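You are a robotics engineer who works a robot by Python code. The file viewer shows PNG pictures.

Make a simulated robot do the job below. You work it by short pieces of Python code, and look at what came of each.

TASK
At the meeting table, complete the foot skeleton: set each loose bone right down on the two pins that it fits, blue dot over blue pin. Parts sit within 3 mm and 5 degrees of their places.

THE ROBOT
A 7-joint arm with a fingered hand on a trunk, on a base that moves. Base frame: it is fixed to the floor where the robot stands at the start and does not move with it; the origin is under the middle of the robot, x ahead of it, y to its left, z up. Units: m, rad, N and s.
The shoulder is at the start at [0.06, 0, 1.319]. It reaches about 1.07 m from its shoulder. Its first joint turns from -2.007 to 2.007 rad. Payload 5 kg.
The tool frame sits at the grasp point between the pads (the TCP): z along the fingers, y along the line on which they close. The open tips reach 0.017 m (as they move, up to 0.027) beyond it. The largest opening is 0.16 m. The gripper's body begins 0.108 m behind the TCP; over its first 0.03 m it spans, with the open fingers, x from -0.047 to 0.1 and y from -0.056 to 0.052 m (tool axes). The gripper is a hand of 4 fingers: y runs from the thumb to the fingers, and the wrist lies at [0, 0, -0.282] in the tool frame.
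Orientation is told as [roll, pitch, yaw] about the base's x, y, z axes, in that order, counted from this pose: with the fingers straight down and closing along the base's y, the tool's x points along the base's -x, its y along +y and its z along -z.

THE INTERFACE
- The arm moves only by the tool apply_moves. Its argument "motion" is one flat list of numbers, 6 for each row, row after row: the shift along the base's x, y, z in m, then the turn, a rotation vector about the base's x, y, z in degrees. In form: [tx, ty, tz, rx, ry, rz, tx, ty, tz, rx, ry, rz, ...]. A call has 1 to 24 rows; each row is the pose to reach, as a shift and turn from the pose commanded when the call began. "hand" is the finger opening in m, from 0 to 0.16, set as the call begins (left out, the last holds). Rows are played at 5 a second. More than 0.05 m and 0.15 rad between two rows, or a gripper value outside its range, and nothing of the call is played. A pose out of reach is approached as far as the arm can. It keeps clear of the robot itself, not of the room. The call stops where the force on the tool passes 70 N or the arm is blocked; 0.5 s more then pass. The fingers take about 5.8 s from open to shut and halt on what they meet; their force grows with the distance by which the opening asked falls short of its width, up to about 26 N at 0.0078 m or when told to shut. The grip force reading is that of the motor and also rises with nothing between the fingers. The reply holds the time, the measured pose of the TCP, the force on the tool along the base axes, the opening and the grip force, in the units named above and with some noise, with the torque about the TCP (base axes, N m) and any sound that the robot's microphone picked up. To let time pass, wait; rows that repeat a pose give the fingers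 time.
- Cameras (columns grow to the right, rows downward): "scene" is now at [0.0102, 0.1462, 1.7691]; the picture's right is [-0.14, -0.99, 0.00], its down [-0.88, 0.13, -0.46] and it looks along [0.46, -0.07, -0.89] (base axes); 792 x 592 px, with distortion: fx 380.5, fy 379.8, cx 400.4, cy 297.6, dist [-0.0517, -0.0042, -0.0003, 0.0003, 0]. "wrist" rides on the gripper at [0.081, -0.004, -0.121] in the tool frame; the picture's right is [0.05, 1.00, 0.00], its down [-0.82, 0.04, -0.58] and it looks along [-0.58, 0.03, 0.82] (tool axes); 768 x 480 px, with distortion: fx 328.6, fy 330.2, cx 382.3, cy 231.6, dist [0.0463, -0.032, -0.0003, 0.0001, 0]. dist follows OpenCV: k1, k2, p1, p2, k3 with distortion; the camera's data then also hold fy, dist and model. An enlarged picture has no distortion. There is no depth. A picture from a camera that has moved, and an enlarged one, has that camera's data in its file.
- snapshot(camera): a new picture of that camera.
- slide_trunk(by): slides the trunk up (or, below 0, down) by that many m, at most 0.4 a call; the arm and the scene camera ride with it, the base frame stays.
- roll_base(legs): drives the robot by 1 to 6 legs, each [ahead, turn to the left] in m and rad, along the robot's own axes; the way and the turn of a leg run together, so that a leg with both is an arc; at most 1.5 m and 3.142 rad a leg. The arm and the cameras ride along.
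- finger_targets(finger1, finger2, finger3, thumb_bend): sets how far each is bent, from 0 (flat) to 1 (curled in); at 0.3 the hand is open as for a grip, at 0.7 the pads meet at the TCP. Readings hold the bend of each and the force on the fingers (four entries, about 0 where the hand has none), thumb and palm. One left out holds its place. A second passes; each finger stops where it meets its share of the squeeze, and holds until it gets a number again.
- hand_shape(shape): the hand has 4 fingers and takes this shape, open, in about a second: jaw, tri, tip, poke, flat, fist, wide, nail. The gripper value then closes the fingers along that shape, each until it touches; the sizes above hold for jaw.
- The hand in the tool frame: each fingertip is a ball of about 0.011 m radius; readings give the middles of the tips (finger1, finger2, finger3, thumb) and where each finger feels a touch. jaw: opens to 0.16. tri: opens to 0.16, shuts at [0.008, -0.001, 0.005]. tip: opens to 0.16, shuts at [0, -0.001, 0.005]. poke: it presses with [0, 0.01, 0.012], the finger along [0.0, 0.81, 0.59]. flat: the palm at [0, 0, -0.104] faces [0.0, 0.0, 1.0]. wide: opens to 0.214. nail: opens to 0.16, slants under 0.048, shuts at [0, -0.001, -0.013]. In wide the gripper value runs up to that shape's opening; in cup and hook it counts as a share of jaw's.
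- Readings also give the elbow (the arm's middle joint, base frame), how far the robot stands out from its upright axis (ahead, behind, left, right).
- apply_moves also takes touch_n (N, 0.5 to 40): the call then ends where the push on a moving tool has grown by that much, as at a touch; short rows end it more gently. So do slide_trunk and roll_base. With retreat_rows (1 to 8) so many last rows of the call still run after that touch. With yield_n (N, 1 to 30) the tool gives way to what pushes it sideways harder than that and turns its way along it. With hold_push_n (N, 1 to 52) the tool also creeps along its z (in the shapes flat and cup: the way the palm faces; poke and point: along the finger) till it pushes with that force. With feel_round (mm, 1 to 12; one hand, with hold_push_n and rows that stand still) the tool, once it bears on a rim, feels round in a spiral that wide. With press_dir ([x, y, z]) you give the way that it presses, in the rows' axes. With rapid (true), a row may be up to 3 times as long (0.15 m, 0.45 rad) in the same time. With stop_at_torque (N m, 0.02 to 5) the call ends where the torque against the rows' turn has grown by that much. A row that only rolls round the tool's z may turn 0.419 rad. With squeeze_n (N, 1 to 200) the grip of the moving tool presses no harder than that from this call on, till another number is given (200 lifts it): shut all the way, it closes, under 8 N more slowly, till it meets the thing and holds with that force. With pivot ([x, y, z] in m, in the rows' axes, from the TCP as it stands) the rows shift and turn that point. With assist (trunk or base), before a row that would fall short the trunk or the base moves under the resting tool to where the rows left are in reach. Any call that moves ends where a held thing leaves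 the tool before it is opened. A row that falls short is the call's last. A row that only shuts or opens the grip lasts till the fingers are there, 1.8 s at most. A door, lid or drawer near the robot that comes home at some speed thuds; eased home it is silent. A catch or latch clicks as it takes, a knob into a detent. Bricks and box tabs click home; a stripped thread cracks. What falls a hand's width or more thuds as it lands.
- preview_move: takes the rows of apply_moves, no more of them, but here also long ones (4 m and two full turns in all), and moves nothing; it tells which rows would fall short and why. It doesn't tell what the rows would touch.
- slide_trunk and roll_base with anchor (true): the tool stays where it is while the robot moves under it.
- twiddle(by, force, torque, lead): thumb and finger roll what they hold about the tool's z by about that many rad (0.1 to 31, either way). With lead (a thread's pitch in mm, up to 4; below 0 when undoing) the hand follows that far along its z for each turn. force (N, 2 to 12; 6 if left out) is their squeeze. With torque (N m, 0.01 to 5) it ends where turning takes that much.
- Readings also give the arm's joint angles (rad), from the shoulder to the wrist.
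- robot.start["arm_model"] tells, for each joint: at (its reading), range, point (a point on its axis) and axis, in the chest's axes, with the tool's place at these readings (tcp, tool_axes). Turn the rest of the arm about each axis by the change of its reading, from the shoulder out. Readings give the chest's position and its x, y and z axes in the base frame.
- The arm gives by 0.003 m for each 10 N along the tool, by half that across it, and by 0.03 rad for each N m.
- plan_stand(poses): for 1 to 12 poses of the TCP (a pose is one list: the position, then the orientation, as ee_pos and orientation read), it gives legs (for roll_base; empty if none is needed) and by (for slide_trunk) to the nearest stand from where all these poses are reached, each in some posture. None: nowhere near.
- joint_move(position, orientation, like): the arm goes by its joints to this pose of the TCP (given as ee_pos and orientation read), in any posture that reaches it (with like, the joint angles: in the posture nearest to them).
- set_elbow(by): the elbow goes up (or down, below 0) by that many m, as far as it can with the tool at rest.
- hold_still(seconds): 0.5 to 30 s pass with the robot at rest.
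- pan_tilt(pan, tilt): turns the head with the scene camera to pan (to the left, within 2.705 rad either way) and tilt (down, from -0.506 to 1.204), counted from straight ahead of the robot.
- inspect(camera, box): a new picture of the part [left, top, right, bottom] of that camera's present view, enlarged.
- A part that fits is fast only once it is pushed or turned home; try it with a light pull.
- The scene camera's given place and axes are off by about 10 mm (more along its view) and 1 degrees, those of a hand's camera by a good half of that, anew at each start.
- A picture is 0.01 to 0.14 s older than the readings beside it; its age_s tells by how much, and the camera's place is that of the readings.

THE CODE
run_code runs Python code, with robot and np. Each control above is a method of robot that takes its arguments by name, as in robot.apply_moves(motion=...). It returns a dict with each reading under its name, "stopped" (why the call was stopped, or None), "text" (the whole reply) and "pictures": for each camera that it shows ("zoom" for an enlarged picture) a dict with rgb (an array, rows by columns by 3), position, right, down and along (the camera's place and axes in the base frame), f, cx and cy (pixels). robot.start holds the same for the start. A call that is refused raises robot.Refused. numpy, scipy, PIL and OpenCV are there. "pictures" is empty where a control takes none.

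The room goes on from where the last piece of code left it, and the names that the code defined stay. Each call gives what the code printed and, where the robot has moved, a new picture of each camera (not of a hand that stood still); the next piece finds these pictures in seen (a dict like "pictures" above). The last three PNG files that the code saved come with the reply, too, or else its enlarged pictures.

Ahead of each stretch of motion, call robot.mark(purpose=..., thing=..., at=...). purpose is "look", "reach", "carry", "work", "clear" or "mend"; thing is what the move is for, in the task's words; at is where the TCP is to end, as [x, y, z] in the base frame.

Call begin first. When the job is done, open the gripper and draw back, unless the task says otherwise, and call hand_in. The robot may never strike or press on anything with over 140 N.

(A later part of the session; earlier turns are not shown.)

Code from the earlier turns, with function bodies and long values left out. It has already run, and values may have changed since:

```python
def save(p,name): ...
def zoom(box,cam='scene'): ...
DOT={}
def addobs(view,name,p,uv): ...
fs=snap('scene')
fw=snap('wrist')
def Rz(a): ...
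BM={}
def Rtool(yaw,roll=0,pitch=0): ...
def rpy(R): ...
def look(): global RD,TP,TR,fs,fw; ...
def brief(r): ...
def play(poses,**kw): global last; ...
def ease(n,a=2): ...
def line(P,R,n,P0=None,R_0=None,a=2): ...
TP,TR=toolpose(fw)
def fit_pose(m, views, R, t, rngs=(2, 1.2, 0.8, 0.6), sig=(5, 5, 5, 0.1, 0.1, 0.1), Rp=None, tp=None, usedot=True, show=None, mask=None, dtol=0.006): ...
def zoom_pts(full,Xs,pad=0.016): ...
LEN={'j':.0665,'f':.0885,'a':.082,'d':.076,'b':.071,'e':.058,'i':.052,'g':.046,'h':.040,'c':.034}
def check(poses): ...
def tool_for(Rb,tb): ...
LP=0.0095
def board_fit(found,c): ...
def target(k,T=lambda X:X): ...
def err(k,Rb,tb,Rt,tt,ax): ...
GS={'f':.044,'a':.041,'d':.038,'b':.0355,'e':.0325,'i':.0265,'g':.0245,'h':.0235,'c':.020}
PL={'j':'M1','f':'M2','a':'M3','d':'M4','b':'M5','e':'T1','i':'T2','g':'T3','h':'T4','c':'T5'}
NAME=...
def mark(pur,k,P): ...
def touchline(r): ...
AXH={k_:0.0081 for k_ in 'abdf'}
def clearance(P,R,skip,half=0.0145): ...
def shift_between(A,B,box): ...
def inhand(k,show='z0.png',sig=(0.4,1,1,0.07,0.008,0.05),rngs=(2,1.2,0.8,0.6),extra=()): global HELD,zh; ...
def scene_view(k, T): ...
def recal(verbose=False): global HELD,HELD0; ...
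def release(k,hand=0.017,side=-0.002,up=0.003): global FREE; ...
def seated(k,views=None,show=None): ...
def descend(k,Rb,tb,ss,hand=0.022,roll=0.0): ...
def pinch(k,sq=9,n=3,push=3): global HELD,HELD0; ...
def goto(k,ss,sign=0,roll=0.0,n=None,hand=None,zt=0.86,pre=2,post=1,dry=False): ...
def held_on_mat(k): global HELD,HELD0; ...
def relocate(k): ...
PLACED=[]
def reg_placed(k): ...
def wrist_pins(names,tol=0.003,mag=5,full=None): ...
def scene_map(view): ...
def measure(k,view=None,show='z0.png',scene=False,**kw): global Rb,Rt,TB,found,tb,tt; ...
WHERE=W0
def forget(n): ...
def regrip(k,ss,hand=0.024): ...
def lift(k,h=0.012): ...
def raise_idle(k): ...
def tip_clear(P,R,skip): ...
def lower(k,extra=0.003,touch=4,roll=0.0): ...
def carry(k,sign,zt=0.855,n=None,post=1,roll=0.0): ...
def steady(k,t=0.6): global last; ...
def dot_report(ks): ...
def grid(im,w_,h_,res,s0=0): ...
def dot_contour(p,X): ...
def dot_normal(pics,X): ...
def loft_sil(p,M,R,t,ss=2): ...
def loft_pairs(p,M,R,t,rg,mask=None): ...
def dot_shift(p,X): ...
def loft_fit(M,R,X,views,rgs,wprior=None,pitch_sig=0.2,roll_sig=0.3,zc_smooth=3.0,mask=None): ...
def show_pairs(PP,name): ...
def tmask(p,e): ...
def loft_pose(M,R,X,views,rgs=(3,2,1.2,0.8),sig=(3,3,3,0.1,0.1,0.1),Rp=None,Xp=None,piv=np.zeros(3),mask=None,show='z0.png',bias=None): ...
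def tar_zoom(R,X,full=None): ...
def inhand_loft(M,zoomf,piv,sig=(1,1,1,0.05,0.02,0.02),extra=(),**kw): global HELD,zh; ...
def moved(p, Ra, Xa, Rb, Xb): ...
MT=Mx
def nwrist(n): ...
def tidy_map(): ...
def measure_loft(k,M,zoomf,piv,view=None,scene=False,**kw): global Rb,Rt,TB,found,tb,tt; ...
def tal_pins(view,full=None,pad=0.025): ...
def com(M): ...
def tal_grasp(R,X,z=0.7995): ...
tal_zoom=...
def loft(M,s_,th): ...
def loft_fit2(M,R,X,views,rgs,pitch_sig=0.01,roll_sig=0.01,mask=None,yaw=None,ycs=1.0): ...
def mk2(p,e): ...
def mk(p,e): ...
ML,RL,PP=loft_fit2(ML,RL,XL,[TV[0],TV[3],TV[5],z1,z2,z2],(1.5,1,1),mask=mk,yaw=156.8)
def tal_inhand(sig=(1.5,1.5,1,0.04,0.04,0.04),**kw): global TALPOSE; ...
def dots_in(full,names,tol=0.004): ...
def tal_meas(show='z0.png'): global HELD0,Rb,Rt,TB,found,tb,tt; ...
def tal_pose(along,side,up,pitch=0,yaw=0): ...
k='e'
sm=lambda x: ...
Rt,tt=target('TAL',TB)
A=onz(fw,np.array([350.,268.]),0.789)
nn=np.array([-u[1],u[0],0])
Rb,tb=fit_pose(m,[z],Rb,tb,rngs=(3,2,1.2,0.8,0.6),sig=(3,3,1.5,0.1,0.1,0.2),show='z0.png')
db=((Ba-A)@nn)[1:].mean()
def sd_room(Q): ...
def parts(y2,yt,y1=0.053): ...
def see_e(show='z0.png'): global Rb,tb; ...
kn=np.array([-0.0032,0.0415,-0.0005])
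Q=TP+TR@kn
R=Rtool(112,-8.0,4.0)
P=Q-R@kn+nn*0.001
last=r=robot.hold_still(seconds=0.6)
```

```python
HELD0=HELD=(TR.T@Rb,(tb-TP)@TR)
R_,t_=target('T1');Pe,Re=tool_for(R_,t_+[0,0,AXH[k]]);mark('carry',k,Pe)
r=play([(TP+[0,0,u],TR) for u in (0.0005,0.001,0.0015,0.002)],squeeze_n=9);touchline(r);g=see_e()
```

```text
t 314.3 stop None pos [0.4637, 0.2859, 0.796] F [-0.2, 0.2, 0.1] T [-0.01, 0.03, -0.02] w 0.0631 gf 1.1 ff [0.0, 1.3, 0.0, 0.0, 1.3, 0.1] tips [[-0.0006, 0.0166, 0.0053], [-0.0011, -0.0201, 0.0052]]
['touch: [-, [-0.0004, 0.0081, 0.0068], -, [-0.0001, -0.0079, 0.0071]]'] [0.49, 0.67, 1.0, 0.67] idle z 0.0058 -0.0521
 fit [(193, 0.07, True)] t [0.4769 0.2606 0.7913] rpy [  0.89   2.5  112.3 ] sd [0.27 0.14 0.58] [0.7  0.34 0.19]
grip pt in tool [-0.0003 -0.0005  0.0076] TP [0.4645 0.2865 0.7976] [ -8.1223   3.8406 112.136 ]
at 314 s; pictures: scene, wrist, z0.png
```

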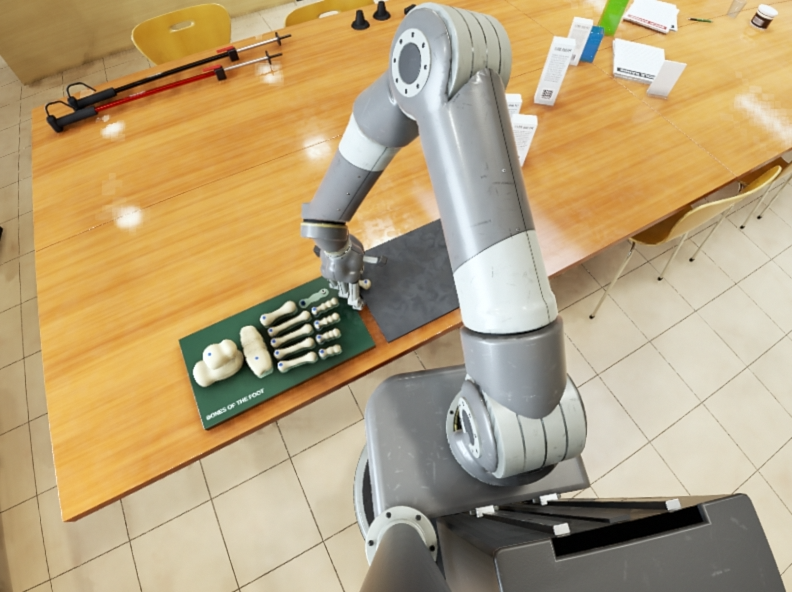

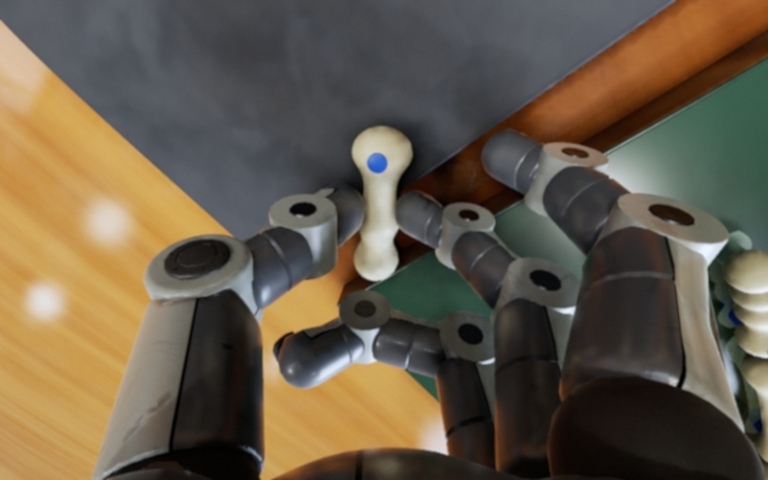

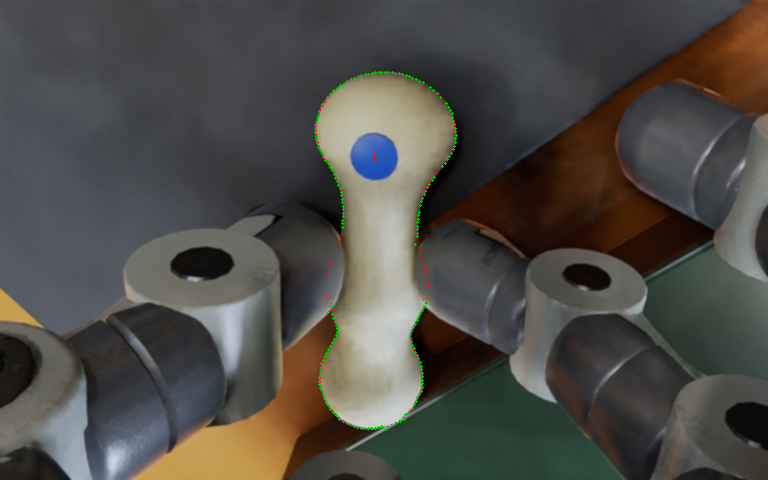

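```python
last=r=robot.finger_targets(finger2=0.72,thumb_bend=0.72);brief(r);touchline(r);print(r['fingertips']);look();g=see_e()
```

```text
t 315.2 stop None pos [0.4639, 0.2859, 0.796] F [0.7, -1.1, 0.1] T [0.01, 0.01, -0.03] w 0.0606 gf 4.5 ff [0.0, 4.3, 0.0, 0.0, 4.6, 0.0] tips [[0.0006, 0.018, 0.007], [-0.0005, -0.0169, 0.0049]]
['touch: [-, [-0.0003, 0.0083, 0.0077], -, [-0.001, -0.0075, 0.0081]]'] [0.49, 0.66, 1.0, 0.68] idle z 0.0058 -0.0521
[[0.0293, 0.0513, 0.0058], [0.0006, 0.018, 0.007], [-0.0307, -0.0252, -0.0521], [-0.0005, -0.0169, 0.0049]]
 fit [(187, 0.06, True)] t [0.4747 0.2594 0.7902] rpy [ -2.73   1.11 110.32] sd [0.26 0.12 0.59] [0.7  0.35 0.18]
grip pt in tool [-0.0001  0.0012  0.0078] TP [0.4647 0.2865 0.7975] [ -8.1171   3.8462 112.1059]
at 315 s; pictures: scene, wrist, z0.png
```

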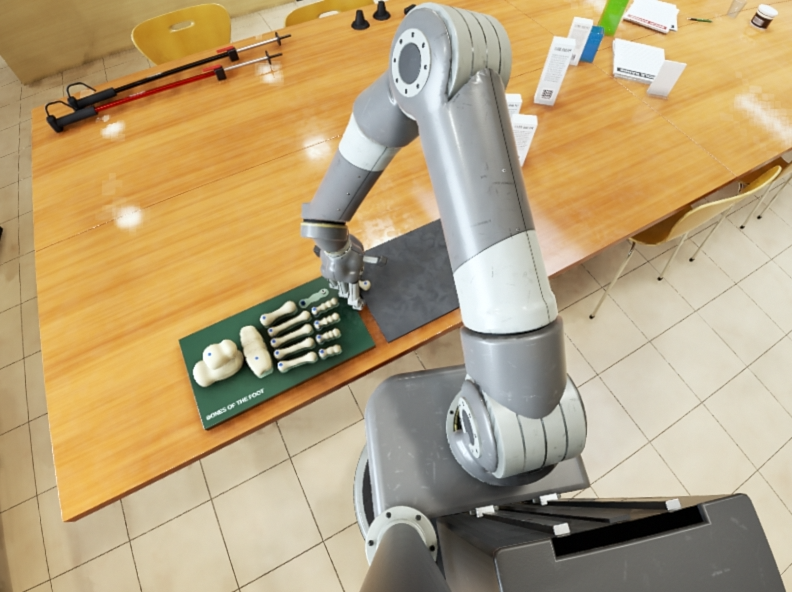

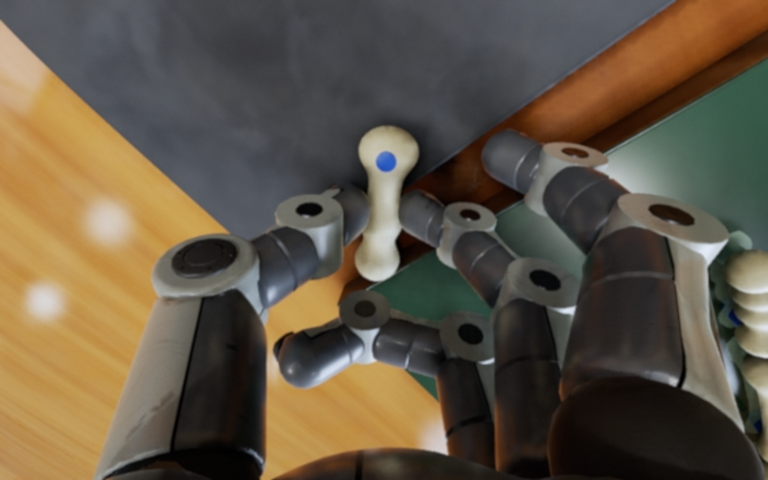

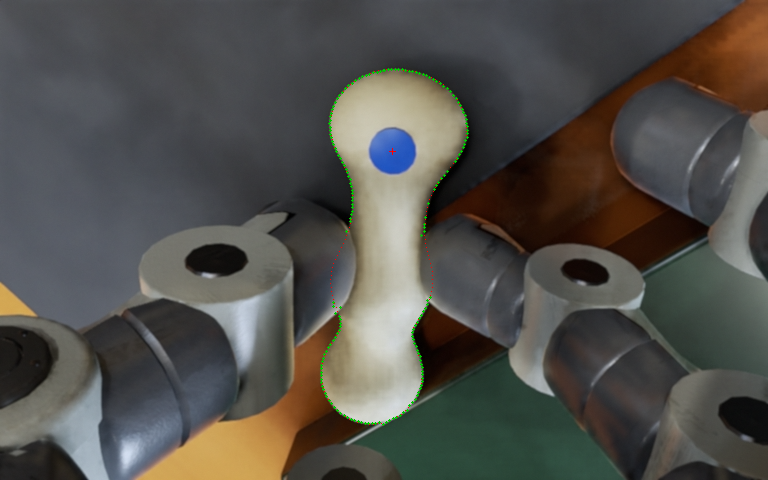

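```python
HELD0=HELD=(TR.T@Rb,(tb-TP)@TR);A0=fw['rgb'].copy()
r=play([(TP+nn*0.002*min(1,(i+1)/2)+[0,0,u],TR) for i,u in enumerate((0.001,0.003,0.006,0.009,0.012,0.014))]);touchline(r)
print('shift at lift',shift_between(A0,fw['rgb'],(372,147,400,175)),shift_between(A0,fw['rgb'],(352,245,400,290)))
Rb,tb=inhand(k,sig=(1,1,1,0.1,0.05,0.08),rngs=(3,2,1.2,0.8,0.6));HELD0=HELD
print(steady(k,0.5));touchline(last)
```

```text
t 316.7 stop None pos [0.4669, 0.2835, 0.8108] F [0.3, -0.4, 0.3] T [0.0, -0.02, -0.01] w 0.0605 gf 4.4 ff [0.0, 4.4, 0.0, 0.0, 4.1, 0.0] tips [[0.0006, 0.018, 0.007], [0.0, -0.0169, 0.0037]]
['touch: [-, [0.0003, 0.0102, 0.008], -, [-0.0006, -0.0061, 0.0079]]'] [0.49, 0.66, 1.0, 0.68] idle z 0.0058 -0.0521
shift at lift [-0.79  0.7 ] [ 1.88 -0.8 ]
 fit [(183, 0.07, True)] t [0.4661 0.2843 0.8033] rpy [ -3.82   1.96 111.77] sd [0.23 0.08 0.41] [0.7  0.32 0.18]
 in-hand change since last mm [ 0.13  0.2  -0.33] deg [-1.17  0.87  1.44] grip pt in tool [-0.0003  0.0014  0.0081]
t 317.2 stop None pos [0.467, 0.2836, 0.8104] F [0.6, -0.1, -0.2] T [-0.02, 0.01, 0.03] w 0.0605 gf 4.3 ff [0.0, 4.4, 0.1, 0.1, 4.1, 0.0] tips [[0.0006, 0.018, 0.007], [0.0, -0.0169, 0.0037]]
[array([-0.  ,  0.01], dtype=float32), array([ 0.  , -0.03], dtype=float32)]
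True
['touch: [-, [-0.0005, 0.0105, 0.0078], -, [-0.0007, -0.0063, 0.0083]]'] [0.49, 0.66, 1.0, 0.68] idle z 0.0058 -0.0521
at 317 s; pictures: scene, wrist, z0.png
```

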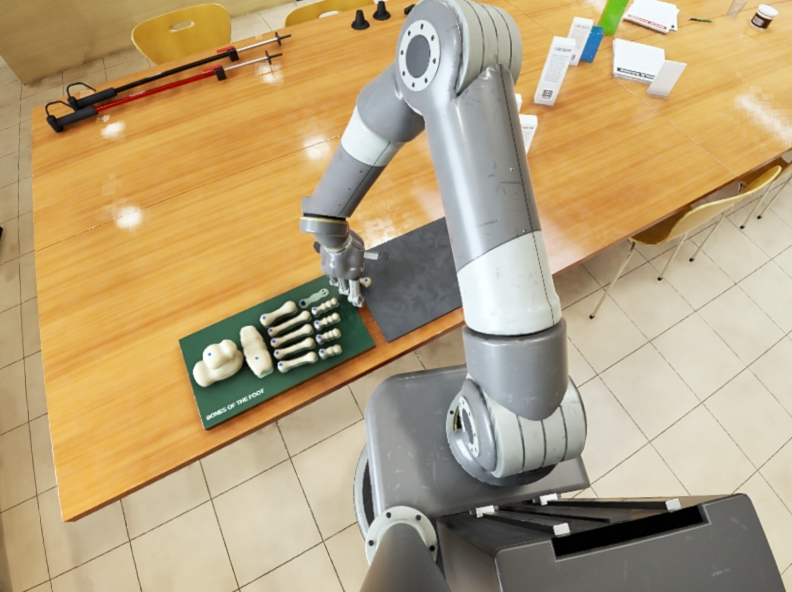

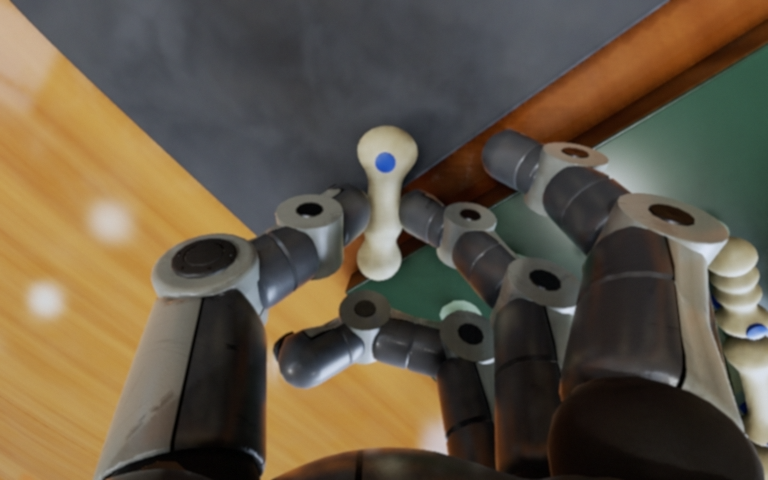

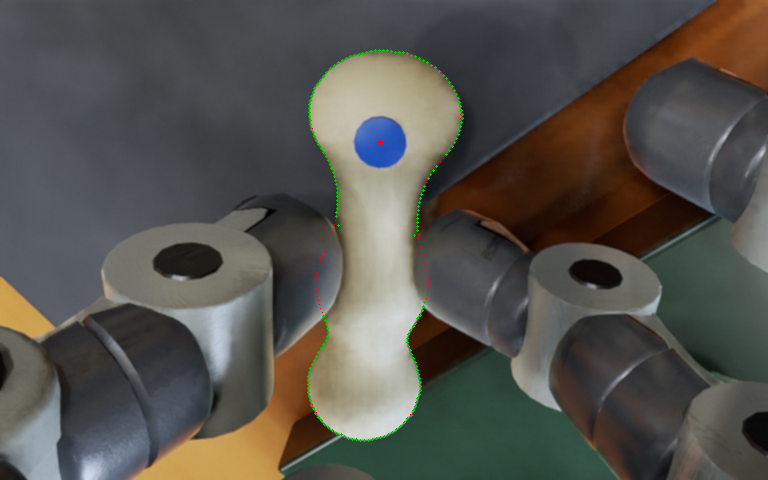

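```python
def slow_leg(u1,z1,n,zr):
    Rt_,tt_=target('T1');P,R=tool_for(Rt_,tt_+[0,0,AXH[k]+LP+0.006]);e0=rpy(TR);e1=rpy(R);z1=P[2] if z1 is None else z1;out=[]
    for i,u in enumerate(ease(n,4)*u1):
        e_=e0+u*(e1-e0);out.append((np.r_[TP[:2]+u*(P-TP)[:2],TP[2]+(z1-TP[2])*sm((i+1-zr[0])/(zr[1]-zr[0]))],Rtool(e_[2],e_[0],e_[1])))
    return out
poses=slow_leg(0.45,0.841,20,(0,14));print(np.round([np.r_[p[0],rpy(p[1])] for p in poses[::3]],3))
if 'every row is in reach' in check(poses):
    A0=fw['rgb'].copy();r=play(poses);touchline(r)
    if r['stopped'] is None:
        Rb,tb=inhand(k,sig=(1,1,1,0.1,0.05,0.08),rngs=(3,2,1.2,0.8,0.6));HELD0=HELD
        g=HELD[1]+HELD[0][:,0]*GS[k]
        if g[2]<0.0089:
            poses=slow_leg(1.0,None,24,(17,24))
            if 'every row is in reach' in check(poses):
                r=play(poses);touchline(r)
                if r['stopped'] is None:
                    tidy_map();measure(k,'w32',sig=(1,1,1,0.1,0.05,0.08),rngs=(3,2,1.2,0.8,0.6));Pe,Re=tool_for(Rt,tt+[0,0,AXH[k]]);print(Pe,rpy(Re),clearance(Pe,Re,k,0.017))
```

```text
[[  0.466   0.285   0.811  -8.039   3.757 111.62 ]
 [  0.461   0.288   0.817  -7.853   3.658 105.171]
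 [  0.452   0.293   0.826  -7.528   3.485  93.944]
 [  0.443   0.297   0.835  -7.204   3.313  82.718]
 [  0.435   0.302   0.841  -6.879   3.14   71.492]
 [  0.426   0.307   0.841  -6.555   2.968  60.265]
 [  0.421   0.31    0.841  -6.368   2.868  53.816]]
rows 20 max step 0.005 0.065
every row is in reach
fingertips at the last pose, as now bent (base frame): [[0.361, 0.316, 0.831], [0.407, 0.32, 0.832], [0.456, 0.324, 0.893], [0.434, 0.299, 0.839]]
t 321.7 stop None pos [0.4209, 0.3103, 0.8405] F [-0.6, 0.0, -1.2] T [0.0, -0.04, -0.02] w 0.0605 gf 4.0 ff [0.0, 4.3, 0.0, 0.1, 4.1, 0.0] tips [[0.0006, 0.018, 0.007], [0.0, -0.0169, 0.0037]]
['touch: [-, [-0.0004, 0.0101, 0.0073], -, [0.0001, -0.006, 0.0078]]'] [0.49, 0.66, 1.0, 0.68] idle z 0.0058 -0.0521
 fit [(177, 0.06, True)] t [0.4211 0.3106 0.8321] rpy [-2.34  1.22 52.88] sd [0.23 0.08 0.42] [0.71 0.32 0.18]
 in-hand change since last mm [-0.06  0.03 -0.07] deg [-0.1   0.1  -0.02] grip pt in tool [-0.0002  0.0015  0.0081]
rows 24 max step 0.004 0.064
every row is in reach
fingertips at the last pose, as now bent (base frame): [[0.351, 0.399, 0.823], [0.368, 0.357, 0.823], [0.386, 0.309, 0.884], [0.357, 0.324, 0.828]]
t 326.8 stop None pos [0.3625, 0.3401, 0.8319] F [0.2, -0.6, 0.1] T [0.02, 0.0, 0.01] w 0.0605 gf 4.3 ff [0.0, 4.4, 0.1, 0.1, 4.1, 0.1] tips [[0.0006, 0.018, 0.007], [0.0, -0.0169, 0.0037]]
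['touch: [-, [-0.0009, 0.0097, 0.0082], -, [0.0001, -0.0065, 0.0085]]'] [0.49, 0.66, 1.0, 0.68] idle z 0.0058 -0.0521
 board shift mm [ 0.36 -0.03  0.44] deg 0.10 {'Pc': 0.05, 'Ph': 0.05, 'Pg': 0.25, 'Pi': 0.19}
scene [-1.81 12.72 -9.1   6.44  3.41  0.74] [0.88 0.88 0.67 0.87 0.87 0.58]
wrist [ 0.77  3.14 -6.13 -0.03  0.63 -5.99] [0.19 0.34 0.41 0.76 0.71 0.6 ] rms 0.051 gap res [ 0.8975 -0.0401] cam in tool [ 0.0823 -0.0029 -0.1276]
 fit [(180, 0.07, True)] t [0.3631 0.3411 0.8236] rpy [  0.03  -0.12 -19.13] sd [0.24 0.08 0.43] [0.71 0.33 0.18]
 in-hand change since last mm [ 0.   -0.06 -0.06] deg [-0.   -0.11 -0.  ] grip pt in tool [-0.0002  0.0014  0.0082]
 board shift mm [ 0.54 -0.32  0.18] deg -0.02 {'Pc': 0.01, 'Ph': 0.02, 'Pg': 0.04, 'Pi': 0.04}
 hole-pin (along,side,up) mm [-1.47 -0.66 16.13]
 hole-pin (along,side,up) mm [-1.47 -0.51 16.25]
 rpy err [ 0.03 -0.12  0.15]
[0.3645 0.3404 0.8157] [ -4.1696   1.769  -18.733 ] {'thumb': ('i', 4.4)}
at 327 s; pictures: scene, wrist, z0.png
```

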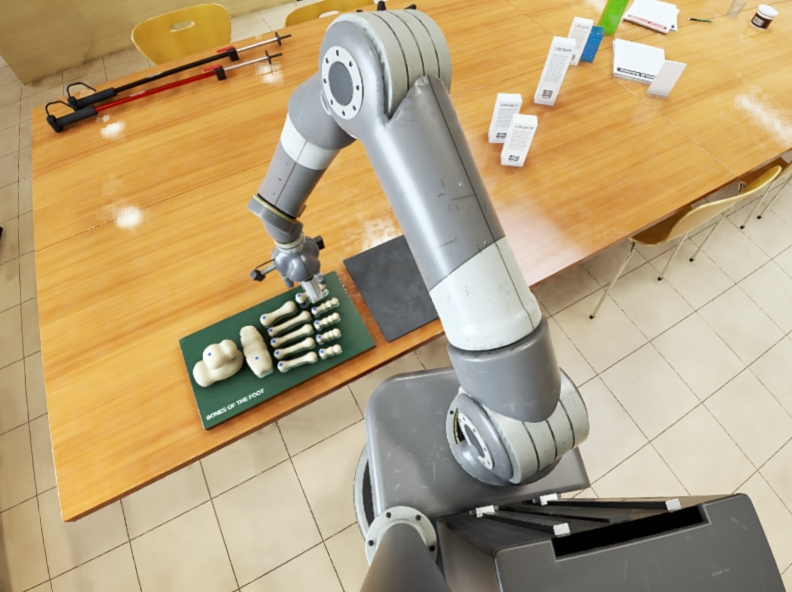

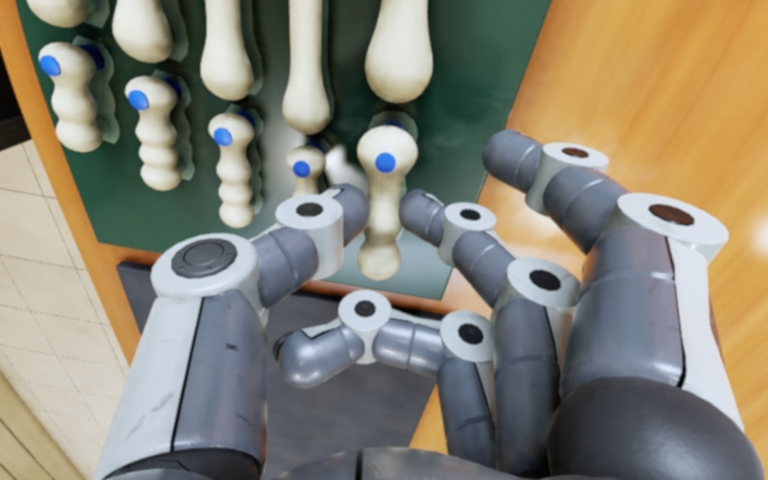

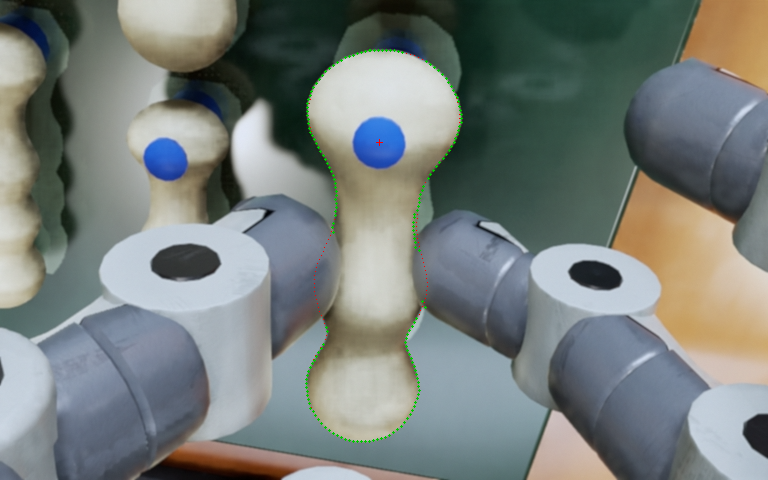

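```python
KW=dict(sig=(1,1,1,0.1,0.05,0.08),rngs=(3,2,1.2,0.8,0.6))
P1,R1=tool_for(Rt,tt+[0,0,LP+0.003+AXH[k]])
r=play(line(P1,R1,3,a=0),touch_n=3);touchline(r);measure(k,**KW)
d=((tb+Rb@[0.029,0,-AXH[k]])-(tt+Rt@[0.029,0,0]))@Rt
if r['stopped'] is None and np.linalg.norm(d[:2])<0.0015:
    r=lower(k,extra=0.0035,touch=3);HELD0=HELD;measure(k,sig=(1,1,2,0.1,0.1,0.08),rngs=(3,3,2,1.2,0.8,0.6))
```

```text
t 327.9 stop None pos [0.3651, 0.3401, 0.8283] F [-0.6, 1.4, -1.0] T [-0.03, -0.01, 0.02] w 0.0605 gf 4.3 ff [0.1, 4.4, 0.0, 0.0, 4.2, 0.1] tips [[0.0006, 0.018, 0.007], [0.0, -0.0169, 0.0037]]
['touch: [-, [0.0003, 0.0101, 0.0079], -, [0.0007, -0.0059, 0.0076]]'] [0.49, 0.66, 1.0, 0.68] idle z 0.0058 -0.0521
 fit [(177, 0.07, True)] t [0.3643 0.3415 0.8198] rpy [  0.28   0.17 -19.49] sd [0.28 0.08 0.48] [0.71 0.36 0.18]
 in-hand change since last mm [-0.02 -0.01  0.06] deg [-0.1   0.04  0.01] grip pt in tool [-0.0002  0.0014  0.0082]
 board shift mm [-0.03  0.32  0.14] deg -0.16 {'Pc': 0.02, 'Ph': 0.03, 'Pg': 0.06, 'Pi': 0.07}
 hole-pin (along,side,up) mm [ 0.18 -0.15 12.52]
 hole-pin (along,side,up) mm [ 0.18 -0.21 12.35]
 rpy err [ 0.28  0.17 -0.06]
t 331.2 stop stopped in row 14: the force on the tool changed by as much as was asked; the commanded pose now lies on the row's line, as far along as the tool got pos [0.3645, 0.3401, 0.8151] F [0.1, 0.5, 1.3] T [-0.01, -0.01, 0.01] w 0.0603 gf 5.4 ff [0.0, 5.1, 0.0, 0.1, 5.0, 0.0] tips [[0.0006, 0.018, 0.007], [-0.0008, -0.0161, 0.0037]]
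['touch: [-, [0.0003, 0.0099, 0.0083], -, [-0.0002, -0.0067, 0.0075]]'] [0.49, 0.66, 1.0, 0.68] idle z 0.0058 -0.0521
 fit [(164, 0.07, True)] t [0.3654 0.3409 0.8068] rpy [ -0.11  -0.23 -19.37] sd [0.33 0.08 0.55] [0.71 0.4  0.19]
 in-hand change since last mm [0.04 0.13 0.22] deg [-0.09  0.06  0.04] grip pt in tool [-0.0002  0.0015  0.0079]
 board shift mm [ 0.9  -0.41 -0.56] deg -0.08 {'Pc': 0.07, 'Ph': 0.03, 'Pg': 0.06, 'Pi': 0.04}
 hole-pin (along,side,up) mm [ 0.43 -0.05 -0.02]
 hole-pin (along,side,up) mm [ 0.43 -0.08  0.21]
 rpy err [-0.11 -0.23 -0.03]
at 331 s; pictures: scene, wrist, z0.png
```

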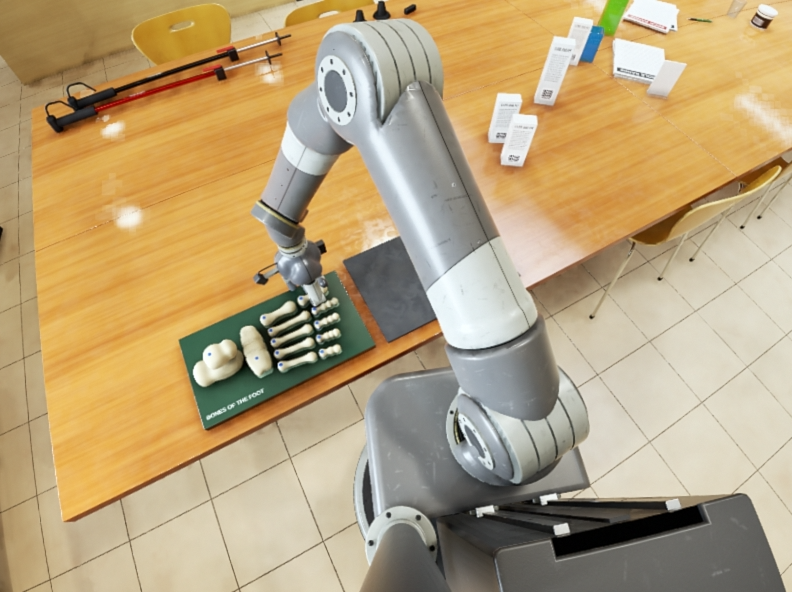

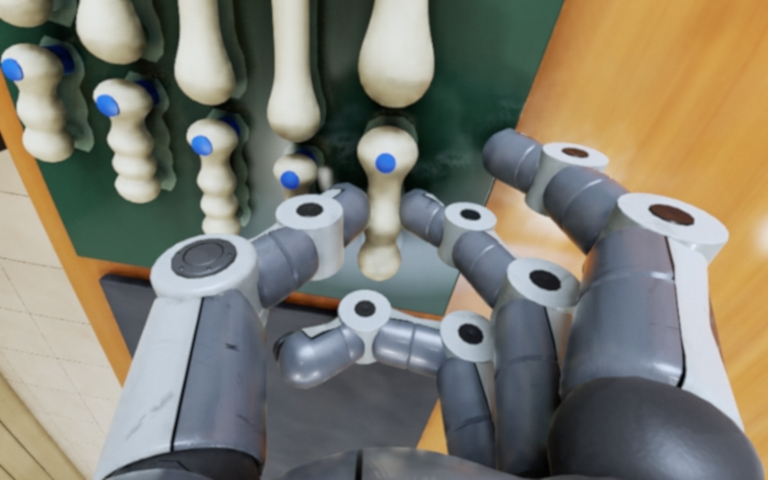

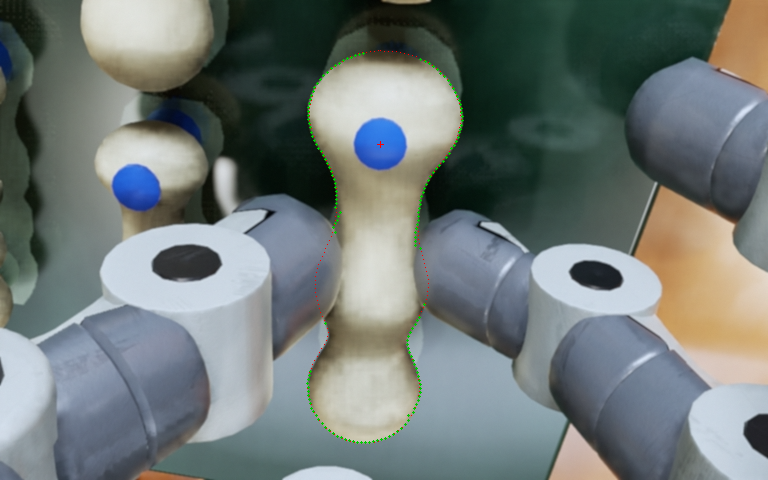

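```python
mark('clear',k,TP+[0,0,0.08])
last=r=robot.finger_targets(finger2=0.625,thumb_bend=0.664);brief(r);touchline(r);print(r['fingertips']);look()
HELD0=HELD;measure(k,sig=(1,1,2,0.1,0.1,0.08),rngs=(3,3,2,1.2,0.8,0.6))
```

```text
t 332.3 stop None pos [0.3644, 0.34, 0.8146] F [1.3, 0.0, -0.2] T [-0.01, 0.02, 0.01] w 0.0643 gf 0.0 ff [0.0, 0.0, 0.0, 0.1, 0.0, 0.0] tips [[0.0005, 0.0262, 0.0064], [-0.0002, -0.021, 0.0039]]
[] [0.49, 0.62, 1.0, 0.66] idle z 0.0058 -0.0521
[[0.0293, 0.0513, 0.0058], [0.0005, 0.0262, 0.0064], [-0.0307, -0.0252, -0.0521], [-0.0002, -0.021, 0.0039]]
 fit [(204, 0.07, True)] t [0.3654 0.3407 0.8066] rpy [ -0.09  -0.33 -19.39] sd [0.31 0.07 0.52] [0.7  0.38 0.18]
 in-hand change since last mm [ 0.06 -0.02  0.36] deg [ 0.05 -0.1  -0.04] grip pt in tool [-0.0003  0.0015  0.0076]
 board shift mm [ 0.89 -0.44 -0.54] deg -0.08 {'Pc': 0.07, 'Ph': 0.03, 'Pg': 0.07, 'Pi': 0.04}
 hole-pin (along,side,up) mm [ 0.45 -0.19 -0.23]
 hole-pin (along,side,up) mm [ 0.45 -0.25  0.11]
 rpy err [-0.09 -0.33 -0.05]
at 332 s; pictures: scene, wrist, z0.png
```

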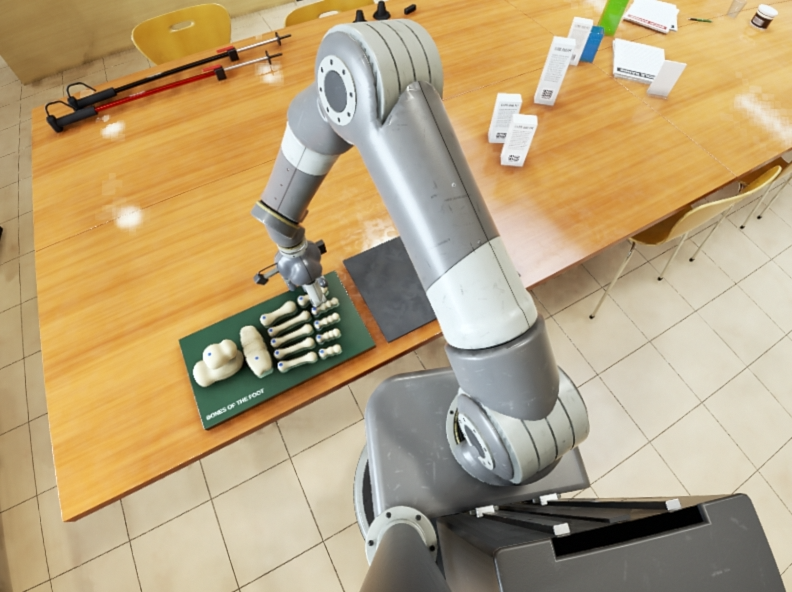

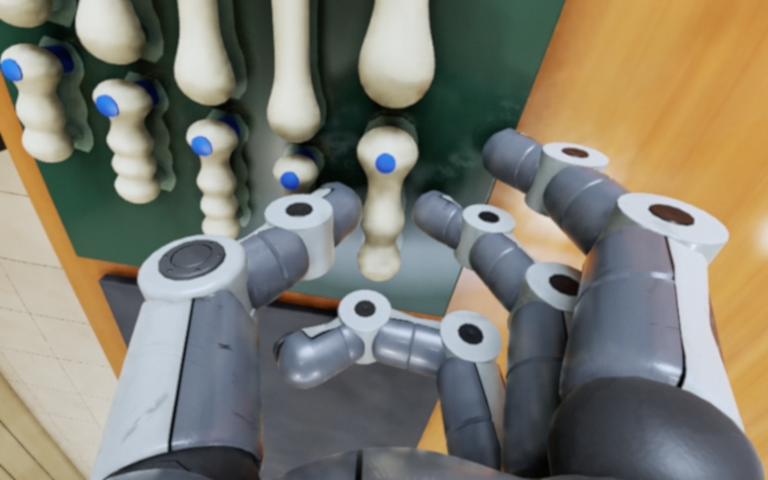

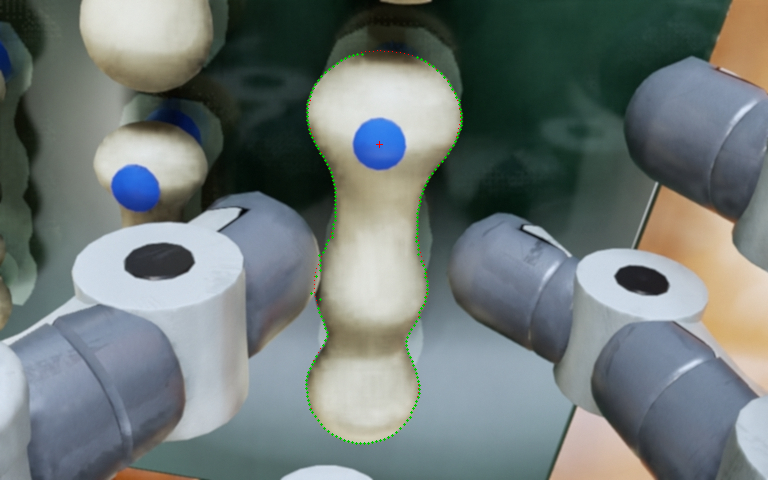

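```python
FREE=[];R_,t_=target('T1');WHERE[k]=(R_,t_+[0,0,AXH[k]]);reg_placed('e')
f=dots_in(fw,PLACED)
for n,v in f.items(): addobs('w33',n,v[0],v[1])
Pf_=np.array([0.47,0.28,0.99]);mark('clear',k,Pf_)
r=play([(TP+[0,0,u],TR) for u in (0.004,0.012,0.025,0.04,0.055)]);touchline(r)
if r['stopped'] is None:
    poses=line(Pf_,Rtool(-19),14)
    if 'every row is in reach' in check(poses): r=play(poses,hand=0.12,squeeze_n=200);touchline(r)
scene_map('s26');recal();look();tidy_map()
dot_report(['j','f','a','d','b','e','i','g','h','c','tar','tal'])
zb=zoom_pts(fs,[DOT['TALb']+[-0.04,0.02,0],DOT['T1s'],DOT['T5s'],DOT['M5b']],0.05);save(zb,'zb.png')
```

```text
t 333.8 stop None pos [0.3654, 0.3392, 0.8694] F [0.3, -0.3, -0.6] T [-0.01, 0.0, 0.01] w 0.0643 gf 0.2 ff [0.1, 0.0, 0.0, 0.1, 0.0, 0.0] tips [[0.0005, 0.0262, 0.0064], [-0.0002, -0.021, 0.0039]]
[] [0.49, 0.62, 1.0, 0.66] idle z 0.0058 -0.0521
rows 14 max step 0.014 0.007
every row is in reach
fingertips at the last pose, as now bent (base frame): [[0.458, 0.339, 0.984], [0.478, 0.305, 0.984], [0.489, 0.246, 1.041], [0.462, 0.26, 0.985]]
t 337.0 stop None pos [0.4696, 0.2806, 0.9897] F [-0.1, 0.5, 0.1] T [0.01, -0.02, -0.02] w 0.1183 gf 0.0 ff [0.1, 0.0, 0.0, 0.1, 0.0, 0.0] tips [[-0.0003, 0.0697, 0.0064], [-0.0003, -0.0721, 0.0041]]
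[] [0.4, 0.4, 0.4, 0.41] idle z 0.0061 0.0075
s26 ['Pj', 'Pf', 'Pa', 'Pd', 'Pb', 'Pc', 'Ph', 'Pg', 'Pi', 'Ptar', 'Ptal', 'Pe']
scene [-1.76 12.68 -9.08  6.42  3.38  0.77] [0.88 0.87 0.66 0.87 0.87 0.58]
wrist [ 0.78  3.12 -6.14 -0.03  0.57 -5.94] [0.18 0.34 0.41 0.76 0.71 0.6 ] rms 0.051 gap res [ 0.8952 -0.0501] cam in tool [ 0.0823 -0.0029 -0.1276]
j dot rel. pin [ 0.2  0.7 23.9] on mat 25.7
f dot rel. pin [-0.1  0.7 18. ] on mat 18.9
a dot rel. pin [-0.2  0.6 18.1] on mat 18.8
d dot rel. pin [-0.2  0.6 18.1] on mat 18.9
b dot rel. pin [ 0.3 -0.4 18.1] on mat 18.8
e dot rel. pin [ 0.3 -0.2 21.9] on mat 22.4
i dot rel. pin [-0.1  0.2 16.2] on mat 17.3
g dot rel. pin [ 0.2  0.3 16.3] on mat 16.8
h dot rel. pin [-0.3  0.3 16.3] on mat 17.3
c dot rel. pin [ 0.4 -0.1 16.5] on mat 17.1
tar dot rel. pin [ 0.1 -0.3 30.4] on mat 27.1
tal dot rel. pin [-0.3  0.4 34.9] on mat 36.1
at 337 s; pictures: scene, wrist, zb.png
```

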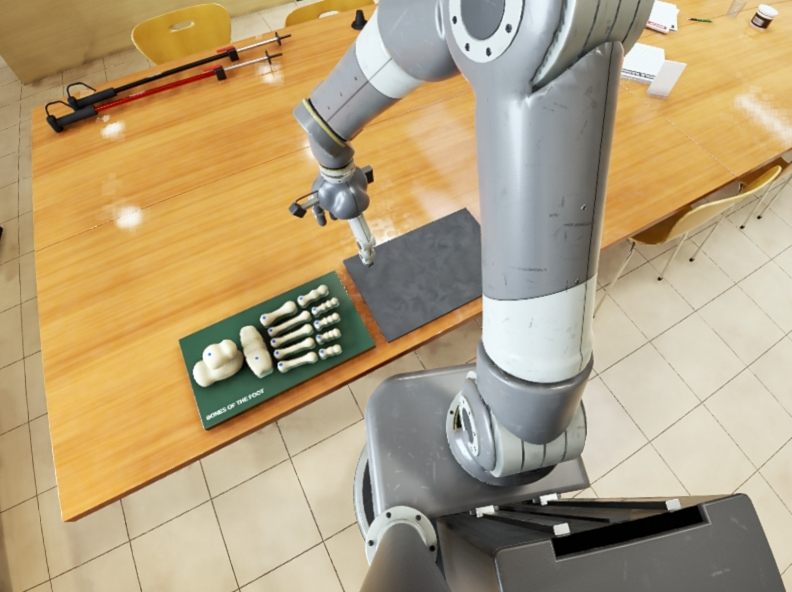

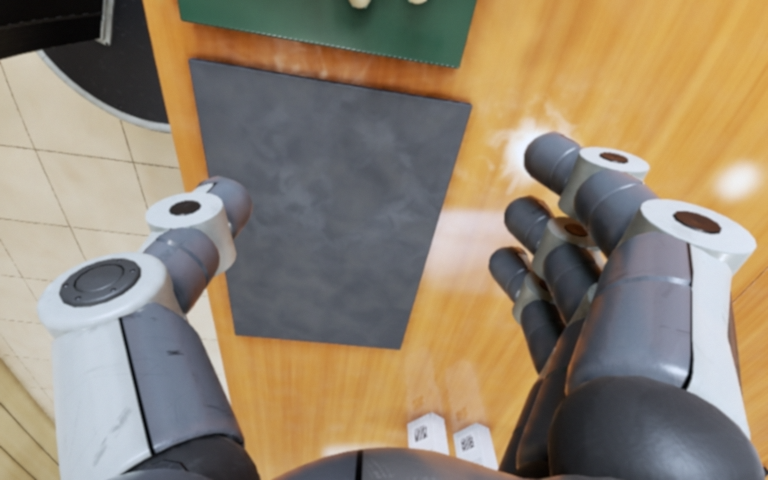

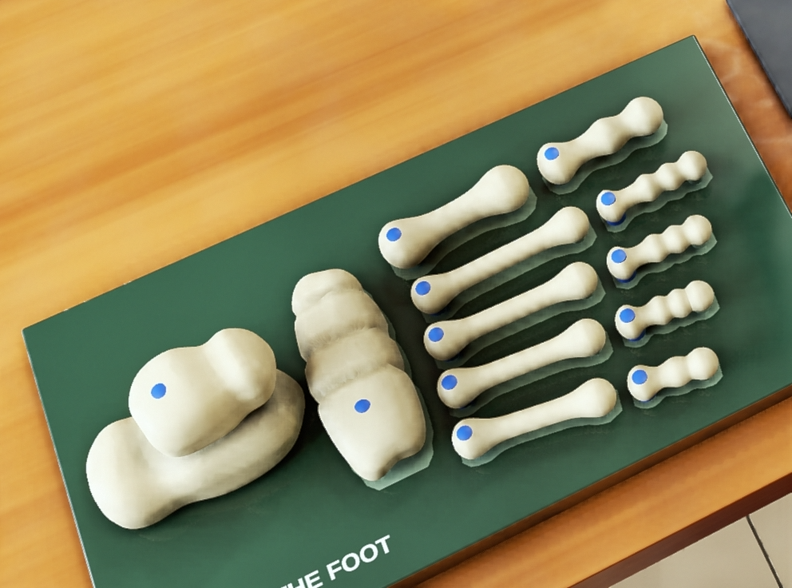

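```python
fo=dots_in(fs,PLACED);TS=board_fit(fo,DOT['M3b'])
for k_ in ['j','f','a','d','b','e','i','g','h','c']:
    R_,t_=target(PL[k_],TS);z=zoom_pts(fs,[t_,t_+R_[:,0]*LEN[k_]],0.05);print(NAME[k_])
    R2,t2=fit_pose(BM[k_],[z],R_,t_+[0,0,AXH[k_]],rngs=(3,2,1.2,0.8,0.6),sig=(0.5,0.4,3,0.05,0.05,0.01));err(k_,R2,t2,R_,t_,AXH[k_])
R_,t_=target('TAR',TS);X=t_+[0,0,AXH['tar']];R2,X2=loft_pose(MT,R_,X,[zoom_pts(fs,[X,X+R_[:,0]*0.07],0.05)],sig=(0.5,0.5,3,0.05,0.05,0.05),show=None);err('tar',R2,X2,R_,t_,AXH['tar'])
R_,t_=target('TAL',TS);X=t_+[0,0,AXH['tal']];TALPOSE=(R_@Rz(np.radians(5.3)),X);R2,X2=loft_pose(ML,*TALPOSE,[tal_zoom(*TALPOSE,full=fs)],sig=(0.5,0.5,3,0.05,0.05,0.05),mask=mk2,show=None);err('tal',R2,X2,R_,t_,AXH['tal'])
save(zoom([150,230,400,440],'scene'),'zb.png')
```

```text
board shift mm [-0.04 -0.1  -0.11] deg 0.01 {'Pj': 0.05, 'Pf': 0.14, 'Pa': 0.04, 'Pd': 0.02, 'Pb': 0.07, 'Pc': 0.07, 'Ph': 0.03, 'Pg': 0.05, 'Pi': 0.08, 'Ptar': 0.07, 'Ptal': 0.07, 'Pe': 0.07}
first metatarsal
 fit [(157, 0.1, True)] t [0.2449 0.3834 0.8089] rpy [ -0.77   0.17 -19.33] sd [0.22 0.39 0.83] [1.73 0.93 0.49]
 hole-pin (along,side,up) mm [ 0.14 -0.09  0.75]
 hole-pin (along,side,up) mm [ 0.14 -0.04  0.56]
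 rpy err [-0.77  0.17  0.05]
second metatarsal
 fit [(181, 0.11, True)] t [0.2327 0.3493 0.8062] rpy [  0.58  -0.13 -22.33] sd [0.24 0.38 0.93] [1.89 1.06 0.5 ]
 hole-pin (along,side,up) mm [0.22 0.1  0.79]
 hole-pin (along,side,up) mm [0.22 0.16 0.98]
 rpy err [ 0.58 -0.13  0.04]
third metatarsal
 fit [(184, 0.12, True)] t [0.2175 0.3233 0.8065] rpy [  0.71   0.02 -25.71] sd [0.26 0.38 1.  ] [1.88 1.16 0.49]
 hole-pin (along,side,up) mm [0.08 0.14 1.1 ]
 hole-pin (along,side,up) mm [0.08 0.34 1.08]
 rpy err [0.71 0.02 0.14]
fourth metatarsal
 fit [(209, 0.11, True)] t [0.2025 0.2971 0.8063] rpy [  0.55  -0.1  -29.26] sd [0.26 0.37 1.04] [1.83 1.25 0.48]
 hole-pin (along,side,up) mm [0.24 0.14 0.98]
 hole-pin (along,side,up) mm [0.24 0.24 1.11]
 rpy err [ 0.55 -0.1   0.07]
fifth metatarsal
 fit [(229, 0.09, True)] t [0.1872 0.2711 0.8044] rpy [  1.16   0.46 -33.24] sd [0.28 0.36 1.12] [1.68 1.33 0.46]
 hole-pin (along,side,up) mm [ 0.02  0.16 -0.99]
 hole-pin (along,side,up) mm [ 0.02  0.34 -1.56]
 rpy err [1.16 0.46 0.15]
big toe
 fit [(218, 0.13, True)] t [0.3376 0.3507 0.8066] rpy [  0.1    0.22 -19.3 ] sd [0.22 0.39 0.81] [1.67 0.91 0.49]
 hole-pin (along,side,up) mm [ 0.37 -0.03 -0.51]
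 hole-pin (along,side,up) mm [ 0.37 -0.08 -0.73]
 rpy err [ 0.1   0.22 -0.05]
second toe
 fit [(193, 0.12, True)] t [0.3372 0.3063 0.8048] rpy [  0.29  -0.35 -22.48] sd [0.21 0.38 0.88] [1.97 1.07 0.5 ]
 hole-pin (along,side,up) mm [0.05 0.02 0.09]
 hole-pin (along,side,up) mm [ 0.05 -0.03  0.41]
 rpy err [ 0.29 -0.35 -0.06]
third toe
 fit [(211, 0.1, True)] t [0.3139 0.2764 0.8052] rpy [  0.22   0.74 -25.8 ] sd [0.19 0.38 0.93] [1.91 1.15 0.5 ]
 hole-pin (along,side,up) mm [0.15 0.04 0.49]
 hole-pin (along,side,up) mm [ 0.14  0.05 -0.1 ]
 rpy err [0.22 0.74 0.01]
fourth toe
 fit [(208, 0.15, True)] t [0.2902 0.2476 0.8051] rpy [ -0.03   0.12 -29.49] sd [0.21 0.38 1.  ] [1.91 1.33 0.51]
 hole-pin (along,side,up) mm [-0.16 -0.    0.29]
 hole-pin (along,side,up) mm [-0.16 -0.12  0.21]
 rpy err [-0.03  0.12 -0.17]
little toe
 fit [(237, 0.06, True)] t [0.2677 0.218  0.8046] rpy [  0.44   0.71 -33.25] sd [0.2  0.38 1.08] [1.76 1.38 0.5 ]
 hole-pin (along,side,up) mm [ 0.33  0.09 -0.18]
 hole-pin (along,side,up) mm [ 0.33  0.15 -0.6 ]
 rpy err [0.44 0.71 0.09]
 loft pose [0.1642 0.3191 0.8285] [-0.33 -0.3  65.67] [197] [[7.4, 8.2]] sd [0.49 0.23 1.05] [0.78 0.52 0.31]
 hole-pin (along,side,up) mm [ 0.37 -0.53 -0.14]
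 hole-pin (along,side,up) mm [ 0.37 -0.32  0.19]
 rpy err [-0.33 -0.3   0.2 ]
 loft pose [0.1057 0.3851 0.8711] [ -0.08  -0.21 -11.22] [175] [[7.6, 8.4]] sd [0.16 0.47 0.78] [0.8  0.62 0.85]
 hole-pin (along,side,up) mm [-0.11 -0.03  0.37]
 hole-pin (along,side,up) mm [-0.23  2.51  0.48]
 rpy err [-0.08 -0.21  5.22]
at 337 s; pictures: zb.png
```

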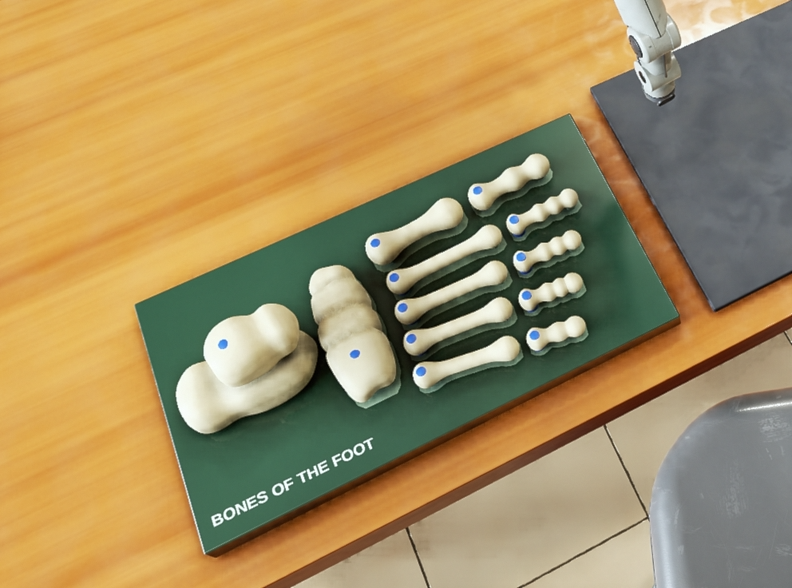

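Request:
hand_in()

```text
Handed in.
```

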